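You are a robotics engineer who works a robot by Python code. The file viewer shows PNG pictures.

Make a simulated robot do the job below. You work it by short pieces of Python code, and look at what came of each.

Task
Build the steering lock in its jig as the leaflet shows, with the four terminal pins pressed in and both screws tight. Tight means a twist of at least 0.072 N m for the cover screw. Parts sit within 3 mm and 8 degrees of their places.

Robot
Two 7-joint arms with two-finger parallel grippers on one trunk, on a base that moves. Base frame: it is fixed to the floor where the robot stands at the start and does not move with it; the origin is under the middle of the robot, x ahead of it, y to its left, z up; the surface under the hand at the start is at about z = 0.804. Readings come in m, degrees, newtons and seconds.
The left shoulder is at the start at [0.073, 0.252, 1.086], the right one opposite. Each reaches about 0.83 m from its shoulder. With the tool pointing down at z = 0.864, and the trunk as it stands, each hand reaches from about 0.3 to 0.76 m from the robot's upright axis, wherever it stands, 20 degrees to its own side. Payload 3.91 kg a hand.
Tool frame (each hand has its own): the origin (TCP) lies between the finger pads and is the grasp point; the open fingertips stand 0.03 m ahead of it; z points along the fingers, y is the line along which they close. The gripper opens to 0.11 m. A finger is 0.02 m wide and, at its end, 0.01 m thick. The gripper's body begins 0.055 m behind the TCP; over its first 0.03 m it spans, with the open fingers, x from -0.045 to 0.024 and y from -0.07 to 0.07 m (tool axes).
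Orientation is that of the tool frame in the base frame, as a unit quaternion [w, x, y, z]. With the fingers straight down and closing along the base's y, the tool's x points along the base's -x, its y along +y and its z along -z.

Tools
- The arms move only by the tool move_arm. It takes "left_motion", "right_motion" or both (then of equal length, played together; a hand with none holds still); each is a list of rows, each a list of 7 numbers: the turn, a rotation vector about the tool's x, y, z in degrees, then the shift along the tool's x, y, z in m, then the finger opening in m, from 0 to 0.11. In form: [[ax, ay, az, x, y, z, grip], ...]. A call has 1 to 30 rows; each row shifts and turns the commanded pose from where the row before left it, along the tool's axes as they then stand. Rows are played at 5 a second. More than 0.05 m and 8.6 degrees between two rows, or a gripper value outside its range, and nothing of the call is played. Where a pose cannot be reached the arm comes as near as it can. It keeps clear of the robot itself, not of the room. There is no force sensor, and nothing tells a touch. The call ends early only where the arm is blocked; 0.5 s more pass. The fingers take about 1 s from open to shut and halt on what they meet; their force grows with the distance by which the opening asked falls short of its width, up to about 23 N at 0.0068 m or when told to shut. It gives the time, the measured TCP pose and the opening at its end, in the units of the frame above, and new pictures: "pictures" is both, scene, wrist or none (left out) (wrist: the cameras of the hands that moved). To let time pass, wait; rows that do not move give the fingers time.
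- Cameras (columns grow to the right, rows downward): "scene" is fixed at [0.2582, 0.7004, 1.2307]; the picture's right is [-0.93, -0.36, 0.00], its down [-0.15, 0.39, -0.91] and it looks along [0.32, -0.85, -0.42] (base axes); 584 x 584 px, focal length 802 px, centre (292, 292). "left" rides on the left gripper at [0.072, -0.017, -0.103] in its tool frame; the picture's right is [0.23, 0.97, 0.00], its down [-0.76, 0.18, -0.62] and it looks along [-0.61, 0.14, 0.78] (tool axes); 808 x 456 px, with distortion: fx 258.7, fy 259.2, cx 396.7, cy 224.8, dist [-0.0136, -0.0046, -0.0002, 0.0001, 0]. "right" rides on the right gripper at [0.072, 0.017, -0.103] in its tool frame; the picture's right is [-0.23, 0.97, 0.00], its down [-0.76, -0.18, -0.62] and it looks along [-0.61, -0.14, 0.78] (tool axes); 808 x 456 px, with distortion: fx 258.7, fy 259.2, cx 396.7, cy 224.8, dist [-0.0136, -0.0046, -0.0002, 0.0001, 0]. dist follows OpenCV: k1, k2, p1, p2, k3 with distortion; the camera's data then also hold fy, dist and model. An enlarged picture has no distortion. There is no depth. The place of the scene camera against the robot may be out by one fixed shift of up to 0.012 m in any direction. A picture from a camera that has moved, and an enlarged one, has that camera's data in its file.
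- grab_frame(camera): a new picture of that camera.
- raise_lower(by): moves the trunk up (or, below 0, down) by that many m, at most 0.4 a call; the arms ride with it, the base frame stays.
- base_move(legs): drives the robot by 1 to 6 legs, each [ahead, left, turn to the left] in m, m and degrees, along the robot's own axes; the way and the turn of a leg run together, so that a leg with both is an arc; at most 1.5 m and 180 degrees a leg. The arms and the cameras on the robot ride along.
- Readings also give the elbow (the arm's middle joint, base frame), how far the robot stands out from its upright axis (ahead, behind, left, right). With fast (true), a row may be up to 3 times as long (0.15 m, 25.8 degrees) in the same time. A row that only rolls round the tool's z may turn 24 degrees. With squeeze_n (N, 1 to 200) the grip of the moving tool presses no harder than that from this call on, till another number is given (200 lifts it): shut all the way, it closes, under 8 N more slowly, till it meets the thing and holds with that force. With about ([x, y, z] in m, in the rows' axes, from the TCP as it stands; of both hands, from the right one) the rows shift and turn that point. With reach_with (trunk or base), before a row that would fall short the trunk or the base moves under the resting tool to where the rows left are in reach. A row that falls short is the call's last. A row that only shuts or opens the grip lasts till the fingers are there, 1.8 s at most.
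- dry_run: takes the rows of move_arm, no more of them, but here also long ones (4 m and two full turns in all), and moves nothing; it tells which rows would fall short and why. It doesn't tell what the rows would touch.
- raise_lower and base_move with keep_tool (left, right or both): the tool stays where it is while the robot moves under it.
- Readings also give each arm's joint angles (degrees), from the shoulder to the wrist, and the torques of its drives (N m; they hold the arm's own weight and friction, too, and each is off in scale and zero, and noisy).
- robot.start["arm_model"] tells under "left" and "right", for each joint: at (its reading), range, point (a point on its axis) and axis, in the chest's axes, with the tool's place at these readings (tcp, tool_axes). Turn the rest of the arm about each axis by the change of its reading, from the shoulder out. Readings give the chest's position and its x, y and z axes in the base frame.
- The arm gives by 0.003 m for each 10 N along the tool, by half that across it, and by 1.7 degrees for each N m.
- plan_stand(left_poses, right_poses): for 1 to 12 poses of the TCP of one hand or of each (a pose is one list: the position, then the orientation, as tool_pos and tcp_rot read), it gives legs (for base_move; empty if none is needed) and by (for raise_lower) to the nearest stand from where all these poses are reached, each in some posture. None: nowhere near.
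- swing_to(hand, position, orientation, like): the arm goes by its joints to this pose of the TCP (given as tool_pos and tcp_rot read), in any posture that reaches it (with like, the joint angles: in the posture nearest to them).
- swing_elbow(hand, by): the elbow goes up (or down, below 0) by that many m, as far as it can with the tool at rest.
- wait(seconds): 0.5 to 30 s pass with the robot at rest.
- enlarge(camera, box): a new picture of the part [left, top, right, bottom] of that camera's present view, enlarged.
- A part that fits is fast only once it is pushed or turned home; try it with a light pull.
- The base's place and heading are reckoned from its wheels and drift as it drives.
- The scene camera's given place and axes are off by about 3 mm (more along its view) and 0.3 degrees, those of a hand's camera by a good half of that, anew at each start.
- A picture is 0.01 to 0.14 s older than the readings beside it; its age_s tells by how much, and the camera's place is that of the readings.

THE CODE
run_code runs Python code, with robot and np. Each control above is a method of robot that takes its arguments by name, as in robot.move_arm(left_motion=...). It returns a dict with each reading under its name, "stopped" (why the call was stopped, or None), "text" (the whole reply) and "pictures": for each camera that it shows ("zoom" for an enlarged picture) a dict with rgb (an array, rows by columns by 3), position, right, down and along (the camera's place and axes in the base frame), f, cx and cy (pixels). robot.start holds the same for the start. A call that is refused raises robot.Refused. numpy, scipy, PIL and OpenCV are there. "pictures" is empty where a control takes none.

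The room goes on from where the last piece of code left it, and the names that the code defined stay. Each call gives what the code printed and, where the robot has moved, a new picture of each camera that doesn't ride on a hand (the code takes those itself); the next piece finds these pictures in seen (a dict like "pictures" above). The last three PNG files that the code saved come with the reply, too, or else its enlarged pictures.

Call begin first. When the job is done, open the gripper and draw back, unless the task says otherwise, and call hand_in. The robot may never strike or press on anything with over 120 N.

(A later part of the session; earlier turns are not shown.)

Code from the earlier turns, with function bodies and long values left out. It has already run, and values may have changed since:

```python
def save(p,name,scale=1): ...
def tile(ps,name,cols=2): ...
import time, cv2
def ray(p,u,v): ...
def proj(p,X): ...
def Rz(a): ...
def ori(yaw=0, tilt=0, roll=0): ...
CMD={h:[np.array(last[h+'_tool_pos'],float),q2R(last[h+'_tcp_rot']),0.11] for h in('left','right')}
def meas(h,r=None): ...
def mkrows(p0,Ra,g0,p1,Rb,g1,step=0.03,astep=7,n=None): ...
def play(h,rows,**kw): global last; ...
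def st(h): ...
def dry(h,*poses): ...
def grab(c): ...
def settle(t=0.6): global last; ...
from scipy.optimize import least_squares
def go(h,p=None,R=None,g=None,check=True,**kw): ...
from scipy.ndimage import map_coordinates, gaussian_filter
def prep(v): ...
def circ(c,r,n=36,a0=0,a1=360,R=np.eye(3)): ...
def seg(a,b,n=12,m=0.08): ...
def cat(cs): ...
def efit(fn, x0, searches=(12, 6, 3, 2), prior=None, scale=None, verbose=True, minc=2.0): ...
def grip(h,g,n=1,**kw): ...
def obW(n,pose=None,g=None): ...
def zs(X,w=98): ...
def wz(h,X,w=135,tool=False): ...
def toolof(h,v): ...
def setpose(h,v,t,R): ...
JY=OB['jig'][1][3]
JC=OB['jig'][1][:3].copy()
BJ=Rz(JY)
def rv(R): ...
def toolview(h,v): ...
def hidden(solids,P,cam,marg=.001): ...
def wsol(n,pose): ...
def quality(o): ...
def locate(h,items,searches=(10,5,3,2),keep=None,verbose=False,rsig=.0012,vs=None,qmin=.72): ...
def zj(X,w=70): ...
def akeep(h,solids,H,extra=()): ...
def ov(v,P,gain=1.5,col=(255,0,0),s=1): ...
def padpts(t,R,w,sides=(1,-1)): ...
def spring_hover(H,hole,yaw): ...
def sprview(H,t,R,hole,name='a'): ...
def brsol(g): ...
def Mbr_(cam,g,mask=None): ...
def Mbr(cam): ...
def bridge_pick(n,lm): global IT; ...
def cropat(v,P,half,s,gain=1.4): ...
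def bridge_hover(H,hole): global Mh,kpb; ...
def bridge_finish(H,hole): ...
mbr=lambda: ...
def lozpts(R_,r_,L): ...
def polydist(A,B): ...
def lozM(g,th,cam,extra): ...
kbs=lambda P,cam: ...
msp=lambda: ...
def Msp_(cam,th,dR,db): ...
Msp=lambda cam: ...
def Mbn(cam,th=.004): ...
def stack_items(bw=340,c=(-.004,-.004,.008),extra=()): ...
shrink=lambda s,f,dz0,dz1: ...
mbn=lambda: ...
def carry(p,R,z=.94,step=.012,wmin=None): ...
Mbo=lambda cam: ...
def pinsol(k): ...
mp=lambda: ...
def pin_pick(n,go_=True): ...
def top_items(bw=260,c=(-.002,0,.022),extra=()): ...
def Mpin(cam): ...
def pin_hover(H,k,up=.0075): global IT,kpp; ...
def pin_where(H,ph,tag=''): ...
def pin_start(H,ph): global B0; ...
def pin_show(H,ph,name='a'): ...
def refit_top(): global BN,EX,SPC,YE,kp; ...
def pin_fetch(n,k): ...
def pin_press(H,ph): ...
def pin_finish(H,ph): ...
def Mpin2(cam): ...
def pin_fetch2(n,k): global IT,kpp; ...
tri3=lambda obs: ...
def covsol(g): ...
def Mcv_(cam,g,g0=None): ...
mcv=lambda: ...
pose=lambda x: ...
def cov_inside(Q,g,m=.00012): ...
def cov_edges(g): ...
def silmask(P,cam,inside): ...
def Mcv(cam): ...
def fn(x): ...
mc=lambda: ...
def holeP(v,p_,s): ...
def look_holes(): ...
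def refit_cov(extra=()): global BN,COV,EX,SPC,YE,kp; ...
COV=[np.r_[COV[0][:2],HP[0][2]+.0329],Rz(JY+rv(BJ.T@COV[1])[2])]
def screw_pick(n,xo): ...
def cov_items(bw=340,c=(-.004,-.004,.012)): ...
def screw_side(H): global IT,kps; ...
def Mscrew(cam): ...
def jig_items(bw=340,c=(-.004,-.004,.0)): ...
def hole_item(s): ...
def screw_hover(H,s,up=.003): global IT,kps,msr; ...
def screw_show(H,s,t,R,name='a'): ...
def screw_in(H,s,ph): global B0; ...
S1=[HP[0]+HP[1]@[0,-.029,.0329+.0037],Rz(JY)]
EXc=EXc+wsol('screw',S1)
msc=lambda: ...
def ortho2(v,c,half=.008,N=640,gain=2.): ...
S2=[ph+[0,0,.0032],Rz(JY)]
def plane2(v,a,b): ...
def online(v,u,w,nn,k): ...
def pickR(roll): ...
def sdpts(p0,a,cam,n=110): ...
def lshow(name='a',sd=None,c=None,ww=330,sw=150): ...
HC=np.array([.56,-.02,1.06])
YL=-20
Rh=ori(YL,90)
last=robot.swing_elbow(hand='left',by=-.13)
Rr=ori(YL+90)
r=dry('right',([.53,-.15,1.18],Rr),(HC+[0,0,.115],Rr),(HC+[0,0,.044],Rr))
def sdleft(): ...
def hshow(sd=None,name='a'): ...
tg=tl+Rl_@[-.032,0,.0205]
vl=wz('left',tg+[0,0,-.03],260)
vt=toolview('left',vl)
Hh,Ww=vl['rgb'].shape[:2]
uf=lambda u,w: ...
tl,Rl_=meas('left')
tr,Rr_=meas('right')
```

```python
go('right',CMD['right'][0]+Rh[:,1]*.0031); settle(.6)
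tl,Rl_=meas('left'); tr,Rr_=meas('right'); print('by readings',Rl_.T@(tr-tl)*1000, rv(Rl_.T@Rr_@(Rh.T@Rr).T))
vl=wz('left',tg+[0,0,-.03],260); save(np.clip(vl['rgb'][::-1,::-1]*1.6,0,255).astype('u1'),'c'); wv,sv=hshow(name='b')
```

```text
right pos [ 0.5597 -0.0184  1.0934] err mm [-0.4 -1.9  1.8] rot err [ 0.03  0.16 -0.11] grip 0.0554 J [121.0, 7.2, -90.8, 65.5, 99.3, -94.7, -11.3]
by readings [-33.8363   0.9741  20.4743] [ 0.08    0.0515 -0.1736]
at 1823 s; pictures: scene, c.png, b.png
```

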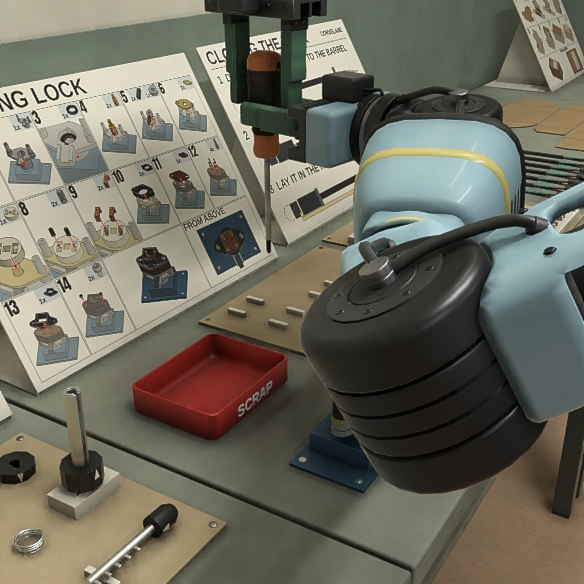

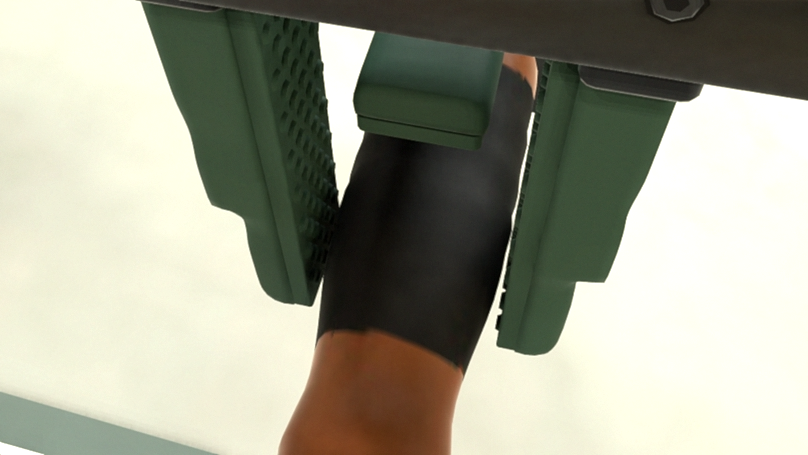

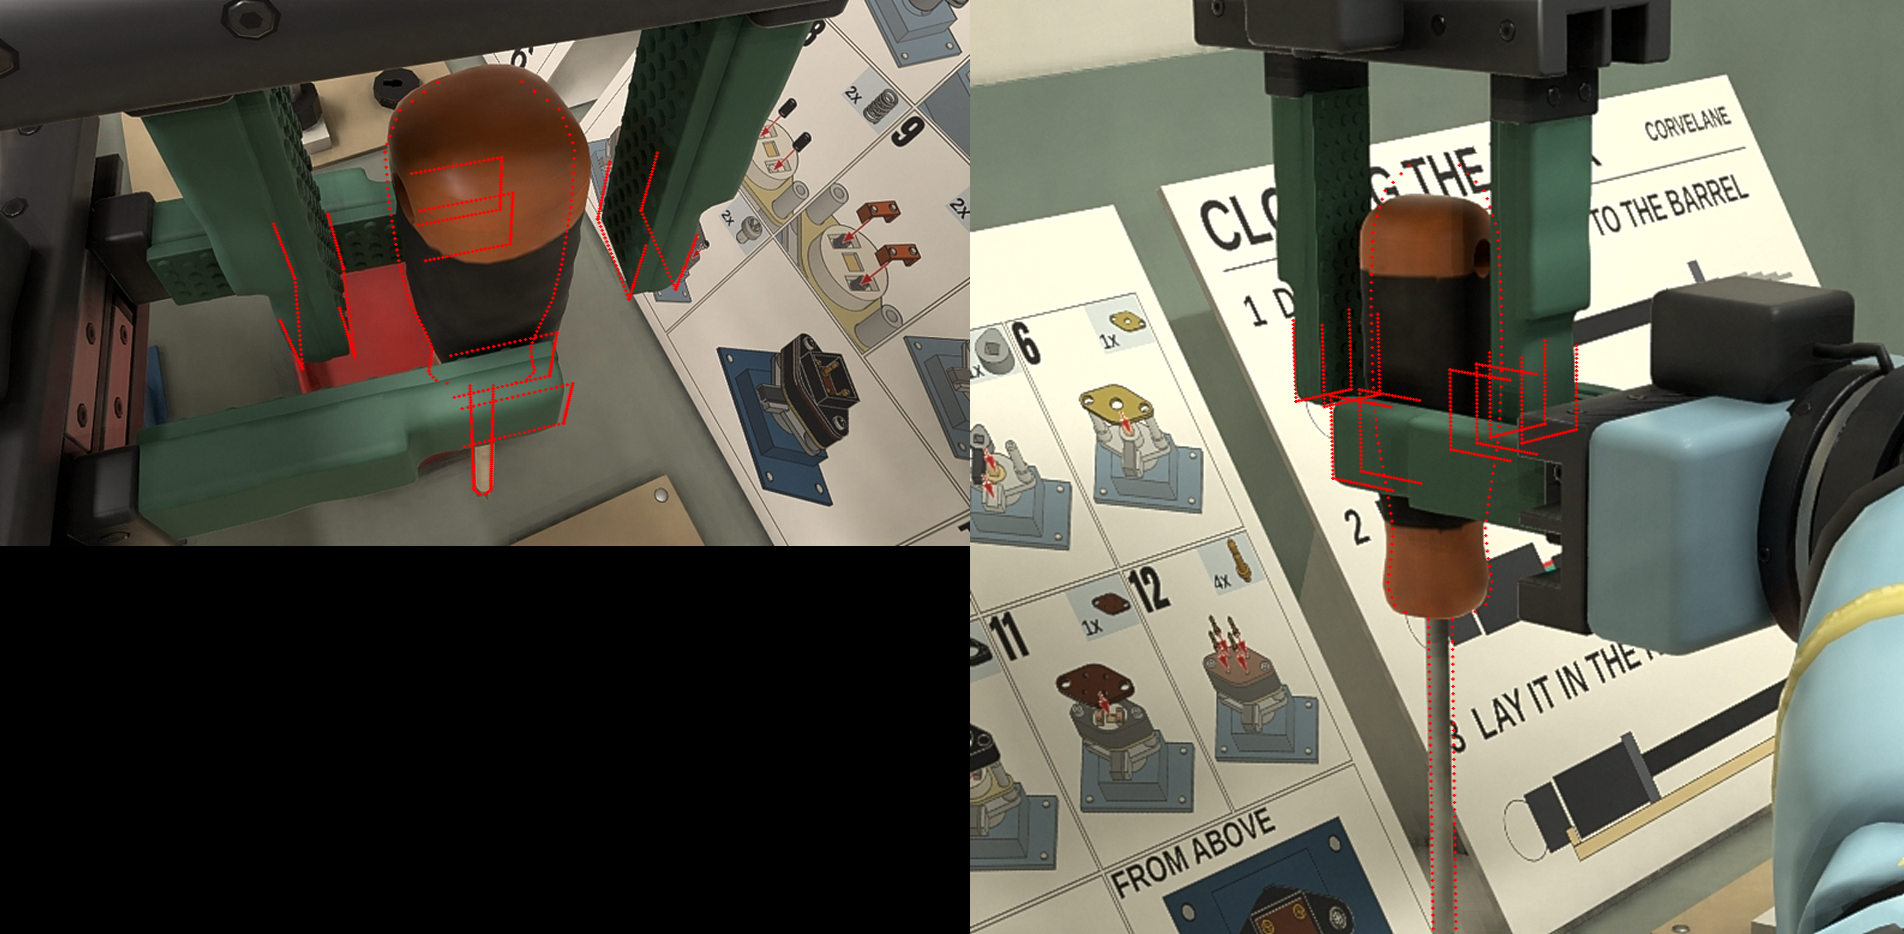

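```python
w=grip('right',0,squeeze_n=8); settle(.8); w=grip('right',0,squeeze_n=200); settle(.6); st('right'); st('left')
HO=dict(left=[x.copy() if hasattr(x,'copy') else x for x in CMD['left']],right=[x.copy() if hasattr(x,'copy') else x for x in CMD['right']],ml=meas('left'),mr=meas('right'),ql=last['left_joint angles'],qr=last['right_joint angles'])
assert .028<w<.037
grip('left',.05); settle(.8); print(last['right_grip_width'])
go('left',CMD['left'][0]-Rh[:,2]*.06,step=.01); settle(.6); print(last['left_elbow'],last['right_grip_width'])
wv,sv=hshow(sd=(meas('right')[0]+meas('right')[1][:,2]*.082,meas('right')[1][:,2]),name='b')
```

```text
grip 0.03
grip 0.0296
right pos [ 0.56   -0.0186  1.0932] err mm [-0.1 -2.1  1.6] rot err [ 0.03  0.16 -0.11] grip 0.0295 J [120.9, 7.2, -90.9, 65.4, 99.3, -94.7, -11.4]
left pos [ 0.5399 -0.0122  1.0595] err mm [-2.2  1.3 -0.5] rot err [ 0.17  0.05 -0.03] grip 0.0328 J [79.2, 23.6, -81.2, 114.9, -24.6, -67.2, 81.5]
grip 0.0501
0.0295
left pos [0.4835 0.0087 1.0584] err mm [-2.3  1.7 -1.6] rot err [ 0.25  0.04 -0.27] grip 0.0501 J [75.7, 27.7, -82.4, 127.0, -27.4, -74.5, 79.0]
[0.3023, 0.3796, 1.0227] 0.0295
at 1831 s; pictures: scene, b.png
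```

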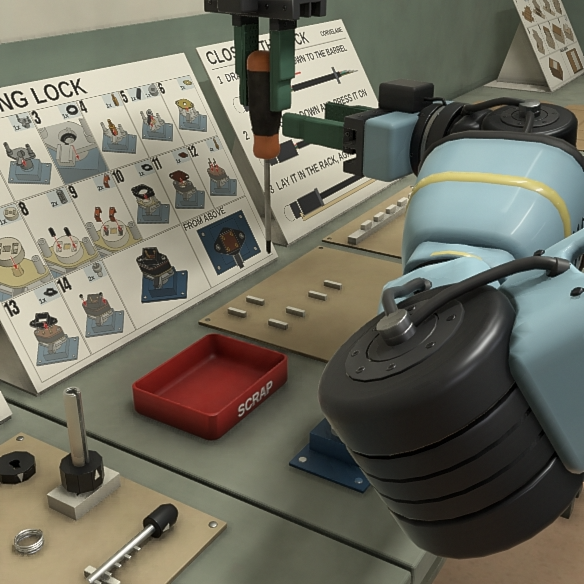

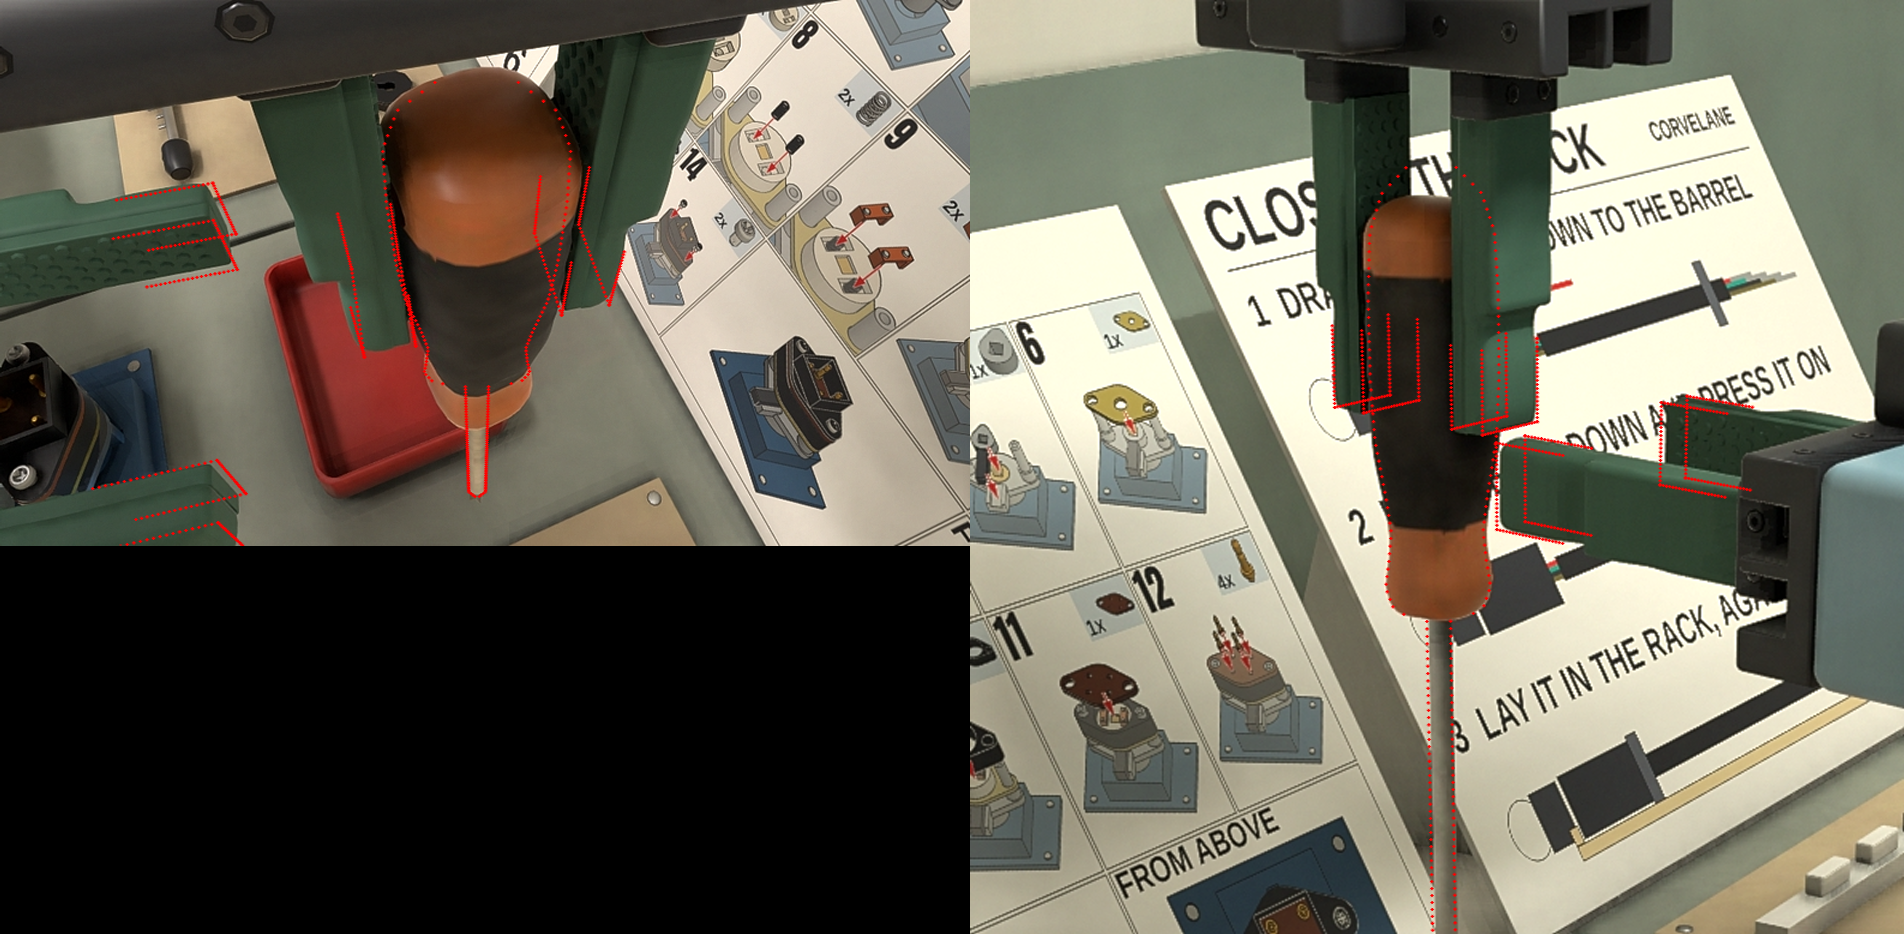

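```python
LBACK=(CMD['left'][0].copy(),CMD['left'][1].copy())
W=[([.48,.12,1.08],Rh),([.49,.28,1.17],ori(-10,75)),([.496,.33,1.35],ori(0,50))]
r=dry('left',*W)
if 'every row' in r['text']:
    for pp,RR in W:
        go('left',pp,RR,step=.02,astep=5); print(last['left_elbow'])
    settle(.6)
```

```text
8 every row is in reach
left pos [0.4792 0.1219 1.0783] err mm [-0.8  1.9 -1.7] rot err [ 0.16 -0.03 -0.2 ] grip 0.0501 J [76.7, 50.6, -79.3, 138.4, -23.6, -64.6, 84.3]
[0.2449, 0.4893, 1.0671]
left pos [0.4886 0.2804 1.1712] err mm [-1.4  0.4  1.2] rot err [ 0.05  0.08 -0.23] grip 0.0501 J [94.7, 77.7, -66.4, 141.2, 27.8, -57.0, 70.1]
[0.1436, 0.5738, 1.1758]
left pos [0.4941 0.3296 1.3538] err mm [-1.9 -0.4  3.8] rot err [0.21 0.2  0.1 ] grip 0.0501 J [128.7, 58.5, -57.5, 108.8, 76.1, -99.4, 44.4]
[0.2282, 0.5235, 1.2682]
at 1838 s; pictures: scene
```

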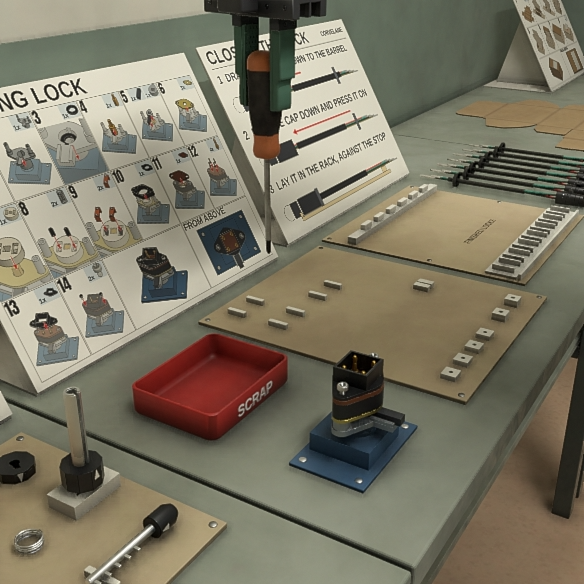

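```python
LT=.184
P0=np.array([.43,.14,1.115])
go('right',[.52,.02,1.115],step=.015,v=False); go('right',P0,ori(JY+90),step=.015); settle(.6)
def roll(a,step=12,dz=0.,**kw):
    # pure roll about the tool's z (clockwise from above when a>0)
    k=max(1,int(np.ceil(abs(a)/step-1e-9))); p,R,g=CMD['right']
    CMD['right']=[p+R[:,2]*dz,R@Rz(a),g]
    return play('right',[[0,0,a/k,0,0,dz/k,float(g)]]*k,**kw)
CAL=[]; ims=[]
def snap():
    t,R=meas('right'); tip=t+R[:,2]*LT
    a=zj(P0+[0,0,-LT+.006],40); b=zj(P0+[0,0,-.09],70); CAL.append((t,R,a,b,last['right_joint angles'],last['right_joint torques']))
    print(last['right_joint angles'],last['right_joint torques'],t)
    ims.append(np.clip(255*(a['rgb']/255.)**.6,0,255).astype('u1')[92:492,142:442])
snap()
for a in (-22.5,-22.5,-22.5,-22.5,-45):
    roll(a); settle(.6); snap()
for a in (90+135,45):
    roll(a); settle(.6); snap()
tile(ims,'a',cols=4)
```

```text
right pos [0.4307 0.139  1.1155] err mm [ 0.7 -1.   0.5] rot err [-0.09 -0.07 -0.33] grip 0.0295 J [125.3, -11.0, -88.1, 69.9, 103.9, -94.1, 2.8]
[125.2, -11.0, -88.1, 69.9, 103.9, -94.1, 2.8] [20.32, 3.72, 7.64, -1.57, -0.03, 0.0, -0.01] [0.4305 0.1386 1.1155]
[123.6, -11.0, -86.0, 69.9, 101.7, -95.7, -19.7] [20.98, 3.21, 7.59, -1.27, -0.05, 0.0, 0.01] [0.4315 0.1394 1.1158]
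[123.4, -11.1, -85.3, 69.9, 101.0, -96.3, -42.0] [20.77, 2.93, 7.77, -1.06, -0.03, 0.0, 0.02] [0.4318 0.1394 1.1155]
[124.0, -11.1, -85.2, 69.7, 101.4, -96.5, -64.5] [20.6, 2.65, 7.66, -1.11, -0.06, 0.0, 0.01] [0.4318 0.1389 1.1166]
[122.7, -11.3, -83.4, 69.6, 99.4, -98.0, -86.8] [20.33, 2.39, 7.63, -0.95, -0.04, 0.01, 0.03] [0.4321 0.1389 1.1169]
[120.3, -11.6, -81.3, 69.7, 96.7, -99.7, -131.5] [21.2, 2.81, 7.68, -0.51, -0.06, 0.03, 0.01] [0.431  0.1399 1.1151]
[129.4, -11.0, -93.5, 69.8, 109.9, -89.9, 91.0] [19.92, 3.81, 7.51, -2.34, -0.04, 0.0, -0.02] [0.4302 0.139  1.1146]
[132.6, -11.5, -97.4, 69.8, 114.4, -86.9, 135.0] [19.86, 5.2, 7.25, -2.78, -0.04, 0.03, -0.06] [0.4293 0.1391 1.1152]
at 1857 s; pictures: scene, a.png
```

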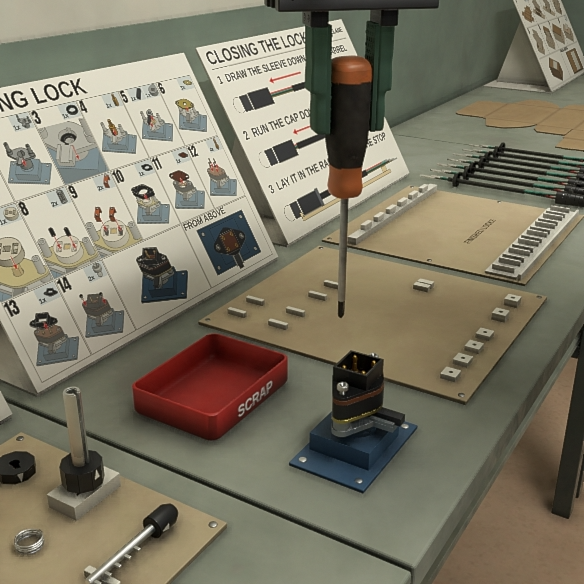

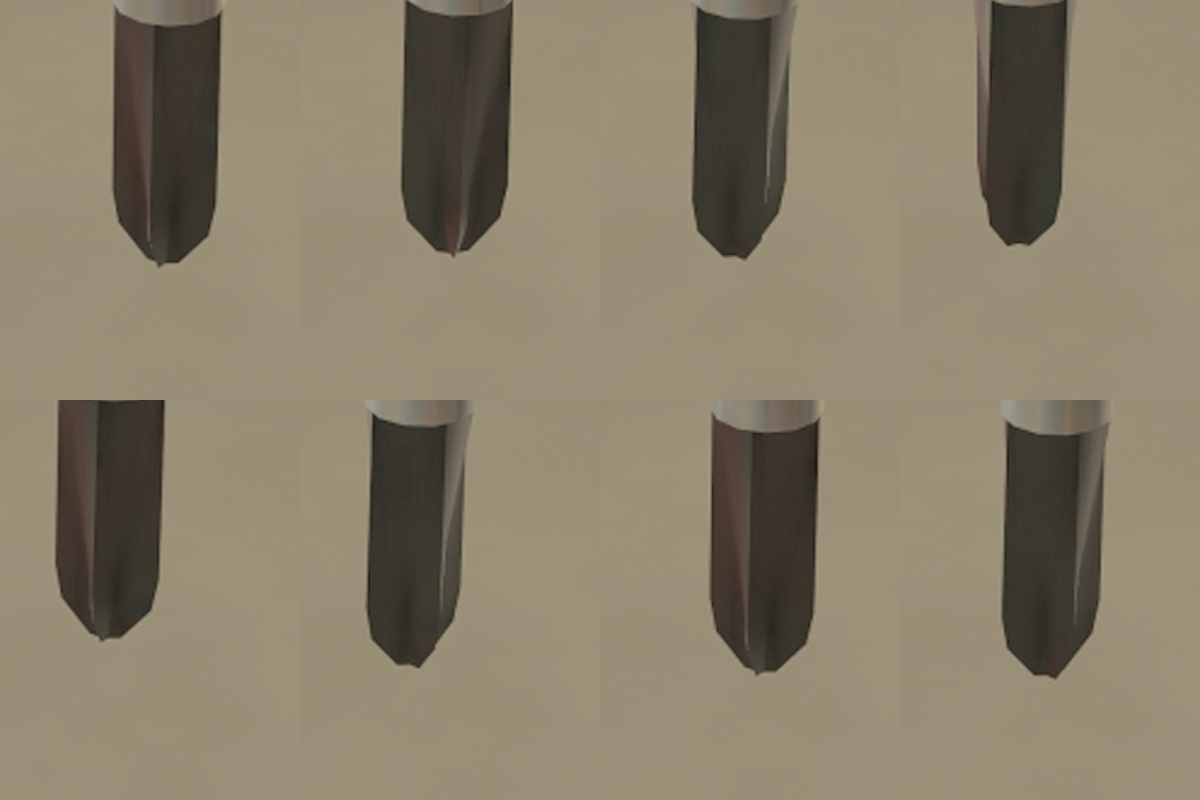

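```python
tips=[(164,264),(155,254),(137,257),(119,244),(105,238),(110,265),(160,273),(147,277)]
def resid(x):
    out=[]
    for (t_,R_,a,b,q,tq),(u,w) in zip(CAL,tips):
        out+=list((proj(a,t_+x[3:]+R_@x[:3])-[u+142,w+92])/18.4)
    return np.r_[out,x[3:]*1000*.3]
sol=least_squares(resid,np.r_[0,0,LT,0,0,0],x_scale=.001); print(sol.x*1000,sol.fun.round(2))
roll(-135); settle(.6)
wv=wz('right',[0,0,LT-.02],135,tool=True); vt=toolview('right',wv)
P=np.vstack([[[0,0,z] for z in np.arange(.10,LT+.001,.01)],[[0,0,LT]],sol.x[:3]])
im=ov(vt,P,1.4,s=2)
save(im,'a'); print(proj(vt,P[-2:])*2)
save(grab('right')['rgb'],'b',2)
```

```text
[  0.7548   0.818  183.1107  -0.0964  -0.0857   0.0068] [-0.11 -0.11 -0.64  0.11 -0.26  0.03  0.5  -0.51  0.37 -0.71 -0.06  0.24 -0.07  0.78  0.25  0.17 -0.03 -0.03  0.  ]
[[806.1577 393.1481]
 [813.2324 384.9845]]
at 1860 s; pictures: scene, a.png, b.png
```

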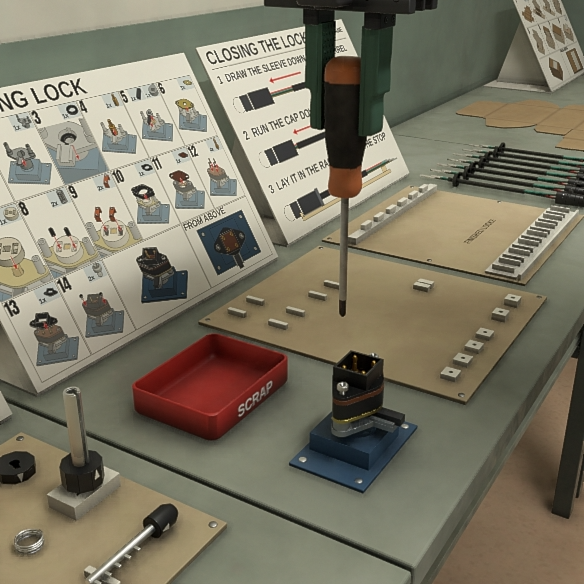

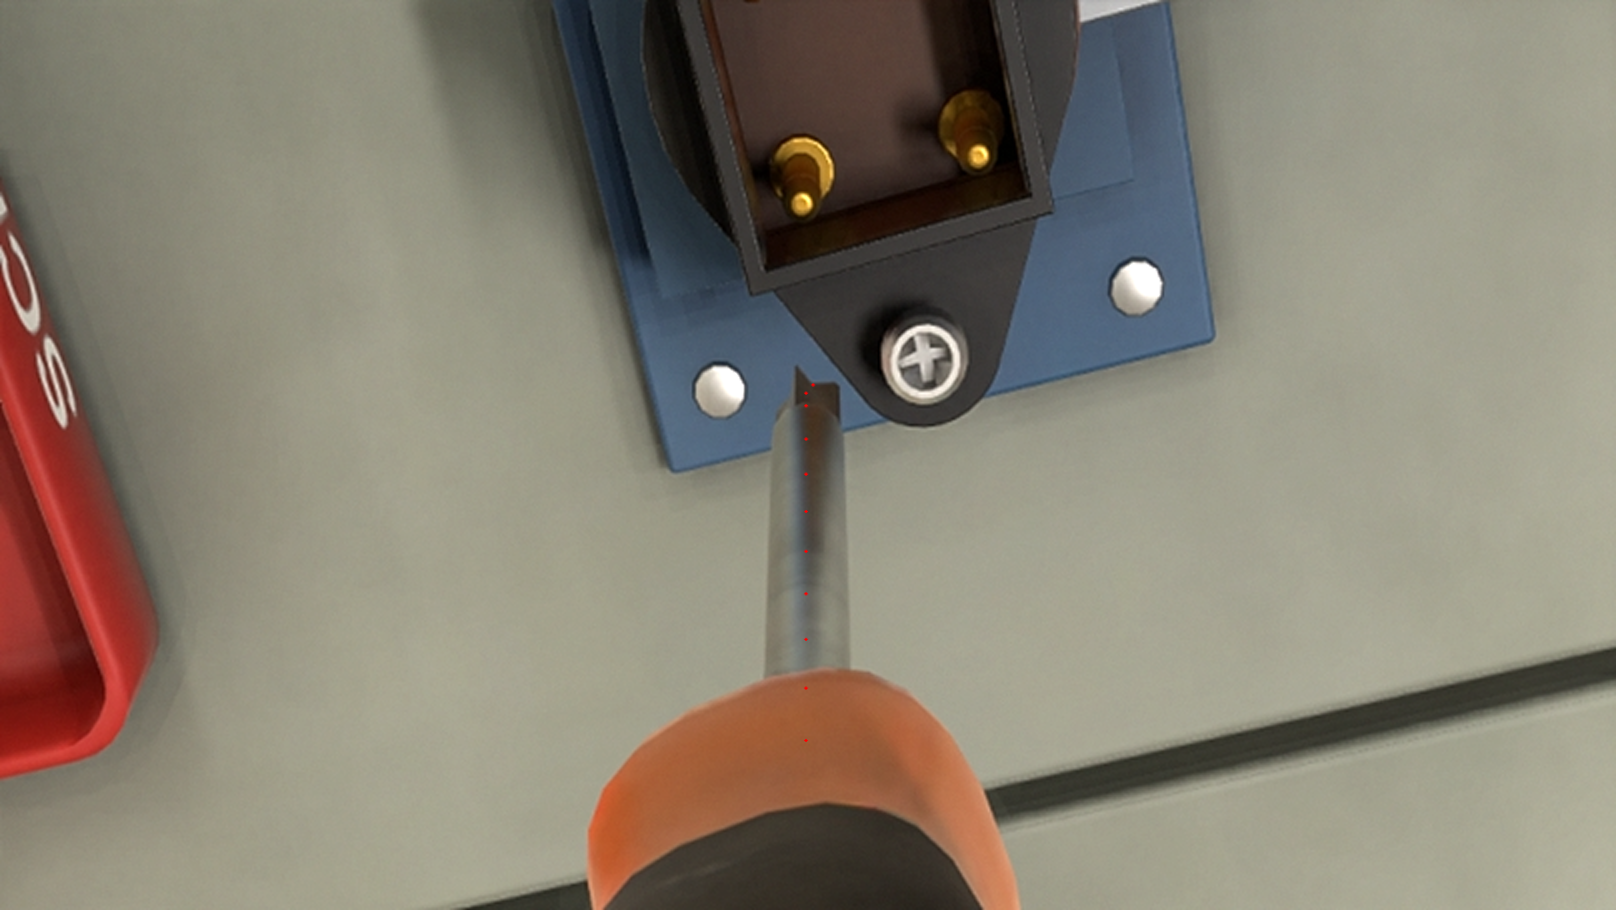

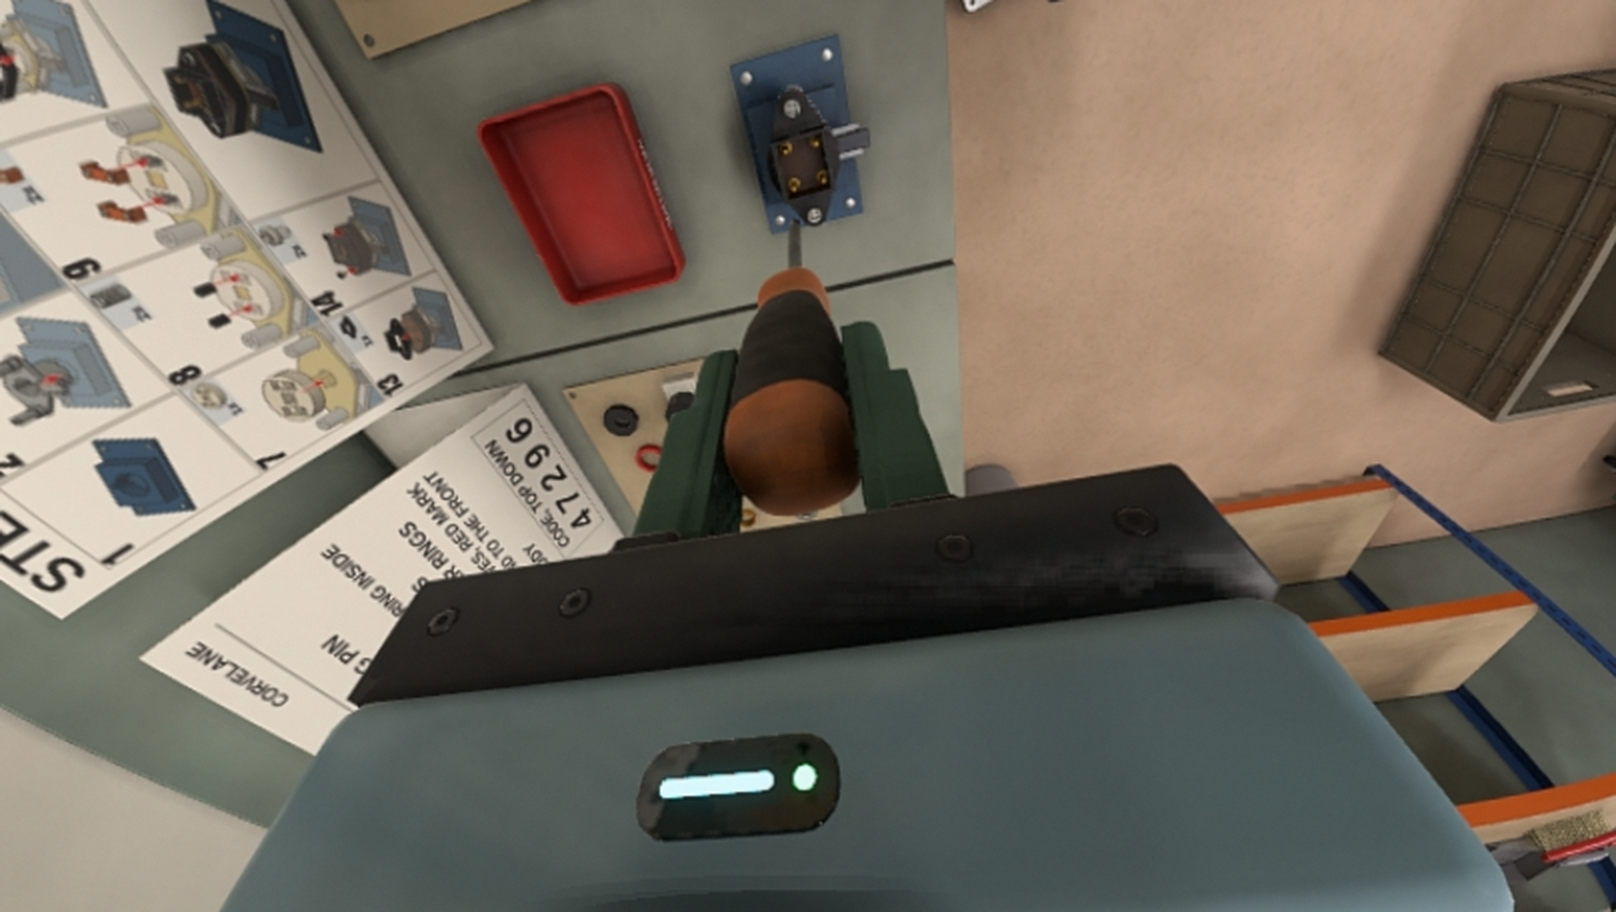

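```python
TP=np.array([.0004,.0002,.1831])
def cylv(r,z0,z1,c=(0,0)):
    a=np.radians(np.arange(0,360,30)); q=np.c_[c[0]+r*np.cos(a),c[1]+r*np.sin(a)]
    return np.vstack([np.c_[q,np.full(12,z0)],np.c_[q,np.full(12,z1)]])
SDS=[cylv(.0033,.08,.184),cylv(.0145,.03,.082),cylv(.018,-.025,.04)]
EXd=list(EXc)+wsol('screw',S2)
JM=obW('jig')
def sdloc(w=185):
    kp=akeep('right',SDS,[np.zeros(3),np.eye(3)],EXd)
    return locate('right',[(JC+[0,0,.02],w,JM)],keep=kp,rsig=.002)
def headfit(v,c,occ=None,az=0):
    # centre of a screw head's top rings in the plane z=c[2]
    M=cat([circ((0,0,0),.0036,36),circ((0,0,0),.00285,30)]); k=np.ones(len(M[0]),bool)
    if occ is not None: k=~hidden(occ,M[0]+c,v['position'],.0005)
    fn=lambda x:[(v,M[0][k]+c+[x[0],x[1],0],M[1][k])]
    best=None
    for x0 in [(i*.0006,j*.0006) for i in(-2,-1,0,1,2) for j in(-2,-1,0,1,2)]:
        o=fn(x0); uv=proj(v,o[0][1]+0); mid=proj(v,c+[x0[0],x0[1],0]+(M[0][k]/np.linalg.norm(M[0][k],axis=1)[:,None])*.00322)
        im=prep(v).mean(-1); sc=map_coordinates(im,[mid[:,1]-.5,mid[:,0]-.5],order=1,mode='nearest').mean()
        if best is None or sc>best[0]: best=(sc,x0)
    x=efit(fn,best[1],(2,1.5),verbose=False,scale=.001)
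    return c+[x[0],x[1],0],quality(fn(x))
def headim(v,c,half=.006,N=300,g=1.):
    gg=(np.arange(N)+.5)/N*2*half-half; X,Y=np.meshgrid(gg,gg)
    P=c+np.c_[-Y.ravel(),-X.ravel(),np.zeros(N*N)]      # up=+x, left=+y (base)
    uv=proj(v,P)-.5; im=cv2.remap(v['rgb'],uv[:,0].reshape(N,N).astype('f4'),uv[:,1].reshape(N,N).astype('f4'),cv2.INTER_CUBIC)
    return np.clip(255*(im/255.)**g,0,255).astype('u1')
def crossang(v,c):
    a=np.radians(np.arange(0,360,3)); im=prep(v).mean(-1); tot=0
    for r,dz in((.0016,-.0008),(.002,-.0005),(.0023,-.0003)):
        uv=proj(v,c+np.c_[r*np.cos(a),r*np.sin(a),0*a+dz])-.5; f=map_coordinates(im,[uv[:,1],uv[:,0]],order=1); tot+=((f-f.mean())*np.exp(4j*a)).mean()
    return np.degrees(np.angle(tot))/4,abs(tot)
def mark(im,ang,half=.006):
    N=im.shape[0]; k=N/(2*half); im=im.copy()
    for a in np.radians(ang+np.arange(4)*90):
        d=np.array([-np.sin(a),-np.cos(a)]); cv2.line(im,tuple((N/2+d*k*.004).astype(int)),tuple((N/2+d*k*.0058).astype(int)),(255,0,0),1,cv2.LINE_AA)
    return im
go('right',[.445,.125,1.105],ori(JY+90+112),step=.01,astep=8); settle(.6)
t,R=sdloc(); print(locate.q,locate.sd*1000,(t-CMD['right'][0])*1000, rv(R@CMD['right'][1].T)); o=locate.o[0]
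ims=[]
for S in(S2,S1):
    c=S[0]+[0,0,.004]; v=setpose('right',wz('right',c),t,R); c2,q=headfit(v,c); an=crossang(v,c2); print((c2-c)*1000,q,an); ims.append(mark(headim(v,c2),an[0]))
tile(ims,'a'); save(ov(o[0],o[1],1.3,s=2),'b')
```

```text
right pos [0.4453 0.1244 1.106 ] err mm [ 0.3 -0.6  1. ] rot err [-0.01  0.11  0.04] grip 0.029 J [119.4, -9.0, -82.8, 70.4, 96.6, -98.4, -110.8]
0.8648648648648649 [0.1446 0.138  0.5704 2.9914 2.1327 1.6935] [ 2.0889 -0.9327  0.9167] [-0.0296  0.2375 -0.1163]
[-0.4525  1.161   0.    ] 1.0 (np.float64(-8.315497993656278), np.float64(42.95111004670518))
[-0.2723  0.8173  0.    ] 1.0 (np.float64(-6.220378646329049), np.float64(28.690303860249532))
at 1864 s; pictures: scene, a.png, b.png
```

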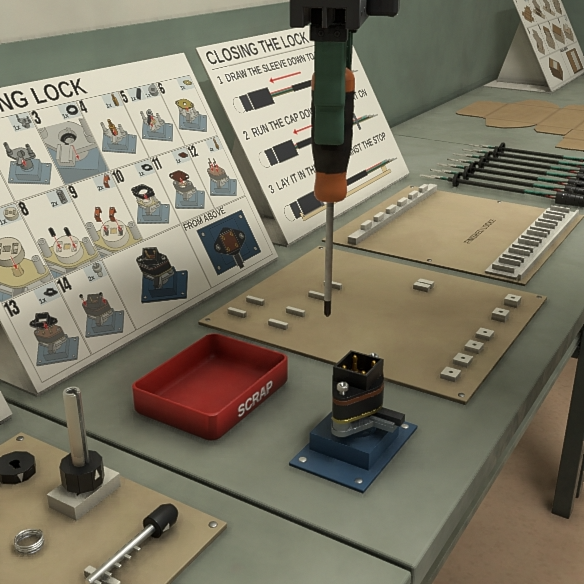

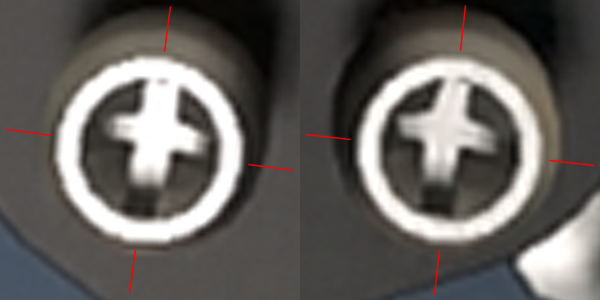

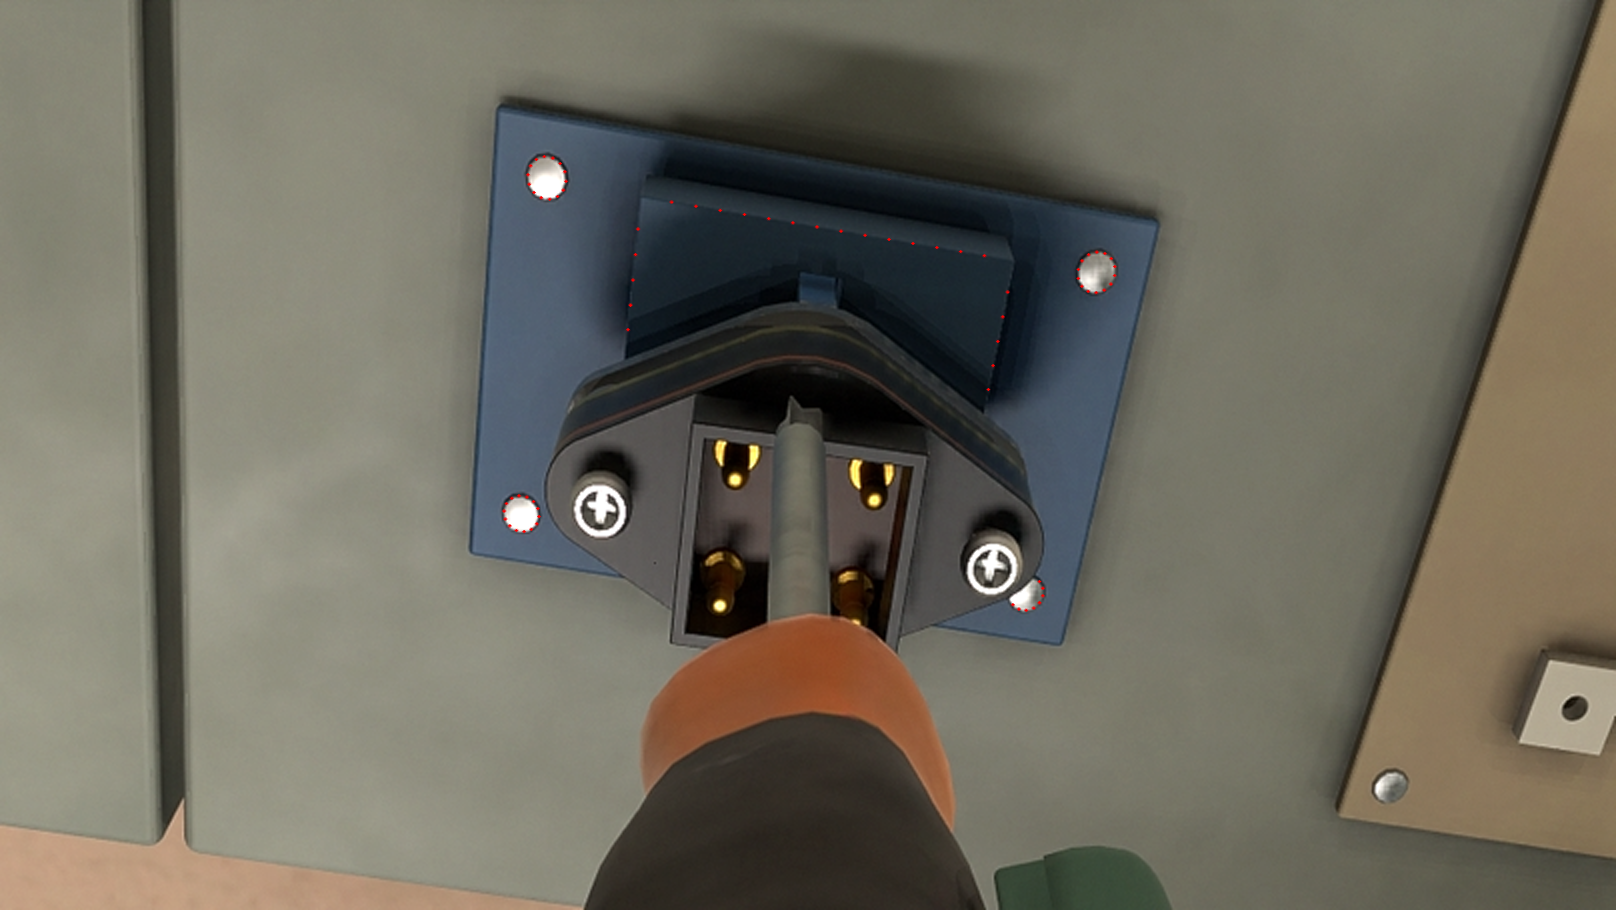

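```python
def sdsol(t,R): return [s@R.T+t for s in SDS]
def tipscene(guess,sv=None):
    # bit's centre line and end in a scene zoom; returns lateral (mm, to the picture's right) and vertical (mm, up) offsets from guess
    sv=sv or zj(guess+[0,0,.008],50); az=sv['position']-guess; u=np.array([-az[1],az[0],0]); u/=np.linalg.norm(u)
    cs=[seg(s*.003*u+[0,0,.017],s*.003*u+[0,0,.035],14,0) for s in(1,-1)]
    a0=np.degrees(np.arctan2(az[1],az[0])); cs.append(circ((0,0,.0145),.003,8,a0-45,a0+45)); M=cat(cs)
    return sv,M,u
def headrel(c,show=False):
    v=wz('right',c); t,R=toolof('right',v); c2,q=headfit(v,c,sdsol(t,R)); return c2-(t+R@TP),q,v,c2
def tq7(k=3):
    a=[last['right_joint torques'][6]]
    for i in range(k-1): settle(.5); a.append(last['right_joint torques'][6])
    return np.mean(a)
HD={1:S2[0]+[0,0,.004],-1:S1[0]+[0,0,.004]}
Rs=ori(164)
go('right',HD[1]+[0,0,.018]-Rs@TP,Rs,step=.01,astep=8,v=False); go('right',HD[1]+[0,0,.008]-Rs@TP,step=.005); settle(.6)
LOG=[]; ims=[]
for i in range(11):
    if i: roll(22,step=8); settle(.5)
    t,R=meas('right'); e,q,v,c2=headrel(HD[1]+np.r_[(t+R@TP-CMD['right'][0]-CMD['right'][1]@TP)[:2]*0,0]); j7=last['right_joint angles'][6]; tq=tq7()
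    print('j7 %.0f tq %.3f'%(j7,tq),'head-tip',(e*1000).round(2),'q %.2f'%q,'head',((c2-HD[1])*1000).round(2)[:2],last['right_grip_width']); LOG.append((j7,tq,e,CMD['right'][1].copy()))
    if i%2==0: ims+= [headim(v,c2,.008)]
sv=zj(HD[1]+[0,0,.008],50); t,R=toolof('right',v)
tile(ims,'a',cols=3); save(ov(sv,np.vstack([t+R@TP,circ(HD[1],.0036,20)[0]]),1.6),'b')
```

```text
right pos [0.4244 0.1521 1.0706] err mm [ 1.6 -0.6  0.8] rot err [0.   0.   0.13] grip 0.029 J [118.7, -12.6, -86.2, 71.2, 96.3, -94.4, -79.8]
j7 -80 tq -0.013 head-tip [-2.95  2.79 -8.66] q 1.00 head [-1.52  1.59] 0.029
j7 -58 tq -0.033 head-tip [-2.77  2.37 -8.88] q 1.00 head [-0.04  1.56] 0.029
j7 -36 tq -0.040 head-tip [-1.76  2.03 -8.96] q 0.63 head [0.24 1.06] 0.029
j7 -14 tq -0.030 head-tip [-1.87  2.99 -9.25] q 0.41 head [-0.66  1.18] 0.029
j7 8 tq -0.027 head-tip [-1.54  1.86 -8.72] q 0.50 head [-0.19  1.38] 0.029
j7 29 tq -0.030 head-tip [-0.75  1.77 -9.4 ] q 0.49 head [0.01 0.94] 0.029
j7 51 tq -0.033 head-tip [-0.12  2.45 -9.79] q 1.00 head [-0.25  1.39] 0.029
j7 73 tq -0.033 head-tip [-0.42  1.98 -9.39] q 1.00 head [-0.39  0.77] 0.029
j7 95 tq -0.027 head-tip [-0.35  1.38 -9.48] q 1.00 head [-0.54  0.52] 0.029
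j7 116 tq -0.023 head-tip [-0.59  1.32 -9.24] q 1.00 head [0.01 0.35] 0.029
j7 138 tq -0.023 head-tip [-1.26  0.48 -8.49] q 1.00 head [-0.84  0.27] 0.029
at 1893 s; pictures: scene, a.png, b.png
```

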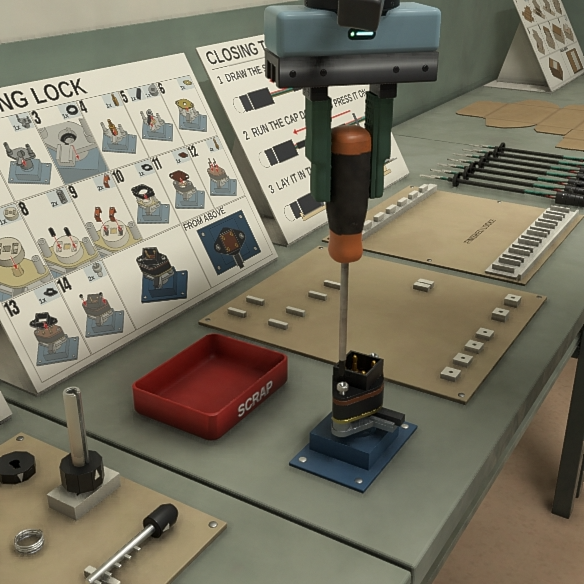

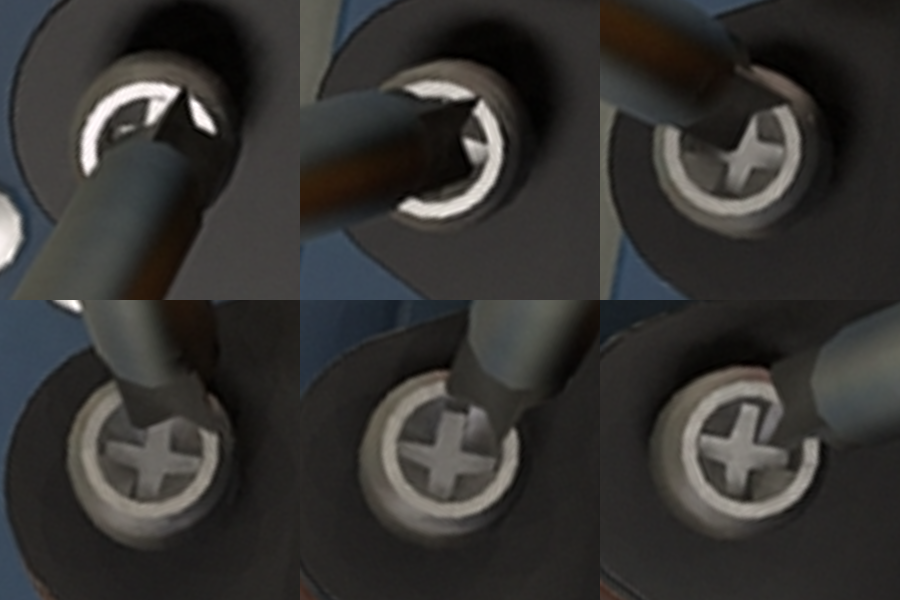

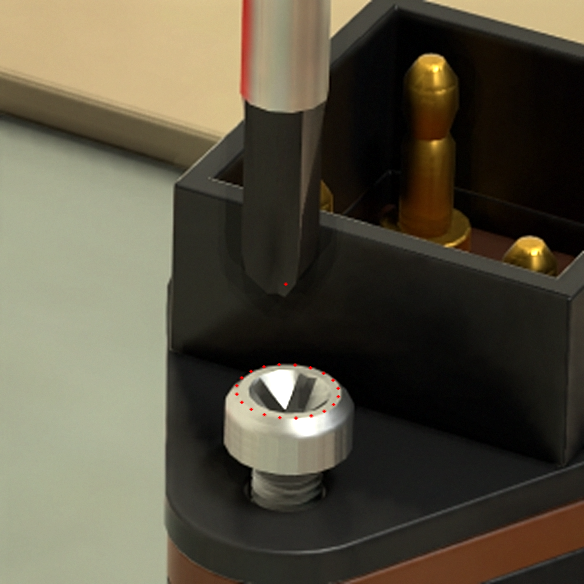

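```python
A=np.vstack([np.c_[np.eye(2),-Rc[:2,:2]] for _,_,_,Rc in LOG]); b=np.concatenate([e[:2] for _,_,e,_ in LOG])*1000
x,*_=np.linalg.lstsq(A,b,rcond=None); print(x,(A@x-b).reshape(-1,2).round(2).T)
# same from the earlier scene pictures, against the commanded poses
yaws=[79.2,101.7,124.2,146.7,169.2,214.2,-10.8,-55.8]
def resid(x): return np.concatenate([(proj(c[2],P0+x[2:5]+ori(y)@[x[0],x[1],TP[2]])-[u+142,w+92])/18.4 for c,y,(u,w) in zip(CAL,yaws,tips)]+[x[2:5]*100])
sol=least_squares(resid,np.zeros(5),x_scale=.001); print(sol.x*1000,sol.fun.round(2))
```

```text
[-1.6053  1.6082  1.0991  0.1049] [[ 0.32  0.36 -0.3   0.21  0.3  -0.13 -0.5  -0.09 -0.2  -0.16  0.18]
 [-0.78 -0.    0.58 -0.27  0.79  0.67 -0.35 -0.28 -0.11 -0.41  0.16]]
[ 1.8379  0.447   0.6038 -0.3064  0.9394] [-0.11 -0.59 -0.25 -0.23  0.01 -0.46  0.29  0.31  0.47  0.82 -0.29 -0.06  0.23  0.1  -0.35  0.12  0.06 -0.03  0.09]
at 1893 s; pictures: none, as the robot has not moved
```

```python
TE=np.array([.0013,.0002,TP[2]])
SDc={'tip':None,'yaw':None}
def sdgo(tip=None,yaw=None,astep=8,step=.003,n=None):
    # move the effective tip point and the roll angle together
    p0,R0_,g=CMD['right']; tip0=p0+R0_@TE; y0=SDc['yaw']; tip=tip0 if tip is None else np.array(tip,float); yaw=y0 if yaw is None else yaw
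    k=n or max(1,int(np.ceil(abs(yaw-y0)/astep-1e-9)),int(np.ceil(np.linalg.norm(tip-tip0)/step-1e-9))); rows=[]; p,Rr=p0,R0_
    for i in range(1,k+1):
        R1=ori(y0+(yaw-y0)*i/k); p1=tip0+(tip-tip0)*i/k-R1@TE; rows+=mkrows(p,Rr,g,p1,R1,g,n=1); p,Rr=p1,R1
    CMD['right']=[p,Rr,g]; SDc['yaw']=yaw
    return play('right',rows)
tipc=lambda:CMD['right'][0]+CMD['right'][1]@TE
SDc['yaw']=164-220
assert np.allclose(CMD['right'][1],ori(SDc['yaw']),atol=1e-6)
sdgo(tipc()+[0,0,.008],164,astep=8); settle(.6)
def head3(c,t,R,usescene=True):
    v=setpose('right',wz('right',c),t,R); c2,q=headfit(v,c,sdsol(t,R)); sv=zj(c2,40)
    M=cat([circ((0,0,0),.0036,36),circ((0,0,0),.00285,30)]); k=~hidden(sdsol(t,R),M[0]+c2,v['position'],.0005)
    az=np.degrees(np.arctan2(*(sv['position']-c2)[1::-1])); Ms=cat([circ((0,0,0),.00285,30),circ((0,0,0),.0036,14,az+100,az+260),circ((0,0,-.004),.0045,16,az-75,az+75)])
    ks=~hidden(EXc[:-2],Ms[0]+c2,sv['position'],.0003) if c[1]<JC[1] else np.ones(len(Ms[0]),bool)
    fn=lambda x:[(v,M[0][k]+c2+x,M[1][k]),(sv,Ms[0][ks]+c2+x,Ms[1][ks])]
    x=efit(fn,np.zeros(3),(10,6,3,2),verbose=True,scale=.001); head3.o=fn(x); return c2+x,v,sv
t,R=sdloc(); print(locate.q,(t-CMD['right'][0])*1000)
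ims=[]
for s in(1,-1):
    c,v,sv=head3(HD[s],t,R); print(s,'head',BJ.T@(c-JC)*1000,(c-HD[s])*1000,'above cover',(c[2]-COV[0][2])*1000,crossang(v,c)); ims+=[cropat(o[0],o[1],110,7,1.3)[200:570,200:570] if i==0 else cropat(o[0],o[1],190,4.05,1.3)[200:570,200:570] for i,o in enumerate(head3.o)]
    if s==1: c1=c
    else: cm=c
tile(ims,'a',cols=4)
```

```text
0.7974683544303798 [ 1.4155 -1.5426  0.2141]
fit n 99 med 0.29 inl 0.91
1 head [-0.7182 29.2161 57.6321] [-0.4404  0.9733  0.6021] above cover 7.802125595779308 (np.float64(-8.523065789128339), np.float64(38.33792742994808))
fit n 107 med 0.08 inl 0.96
-1 head [ -0.151  -28.6785  57.5671] [-0.3992  0.7786  0.0371] above cover 7.737076871189852 (np.float64(-4.952092438364468), np.float64(30.574280806466444))
at 1900 s; pictures: scene, a.png
```

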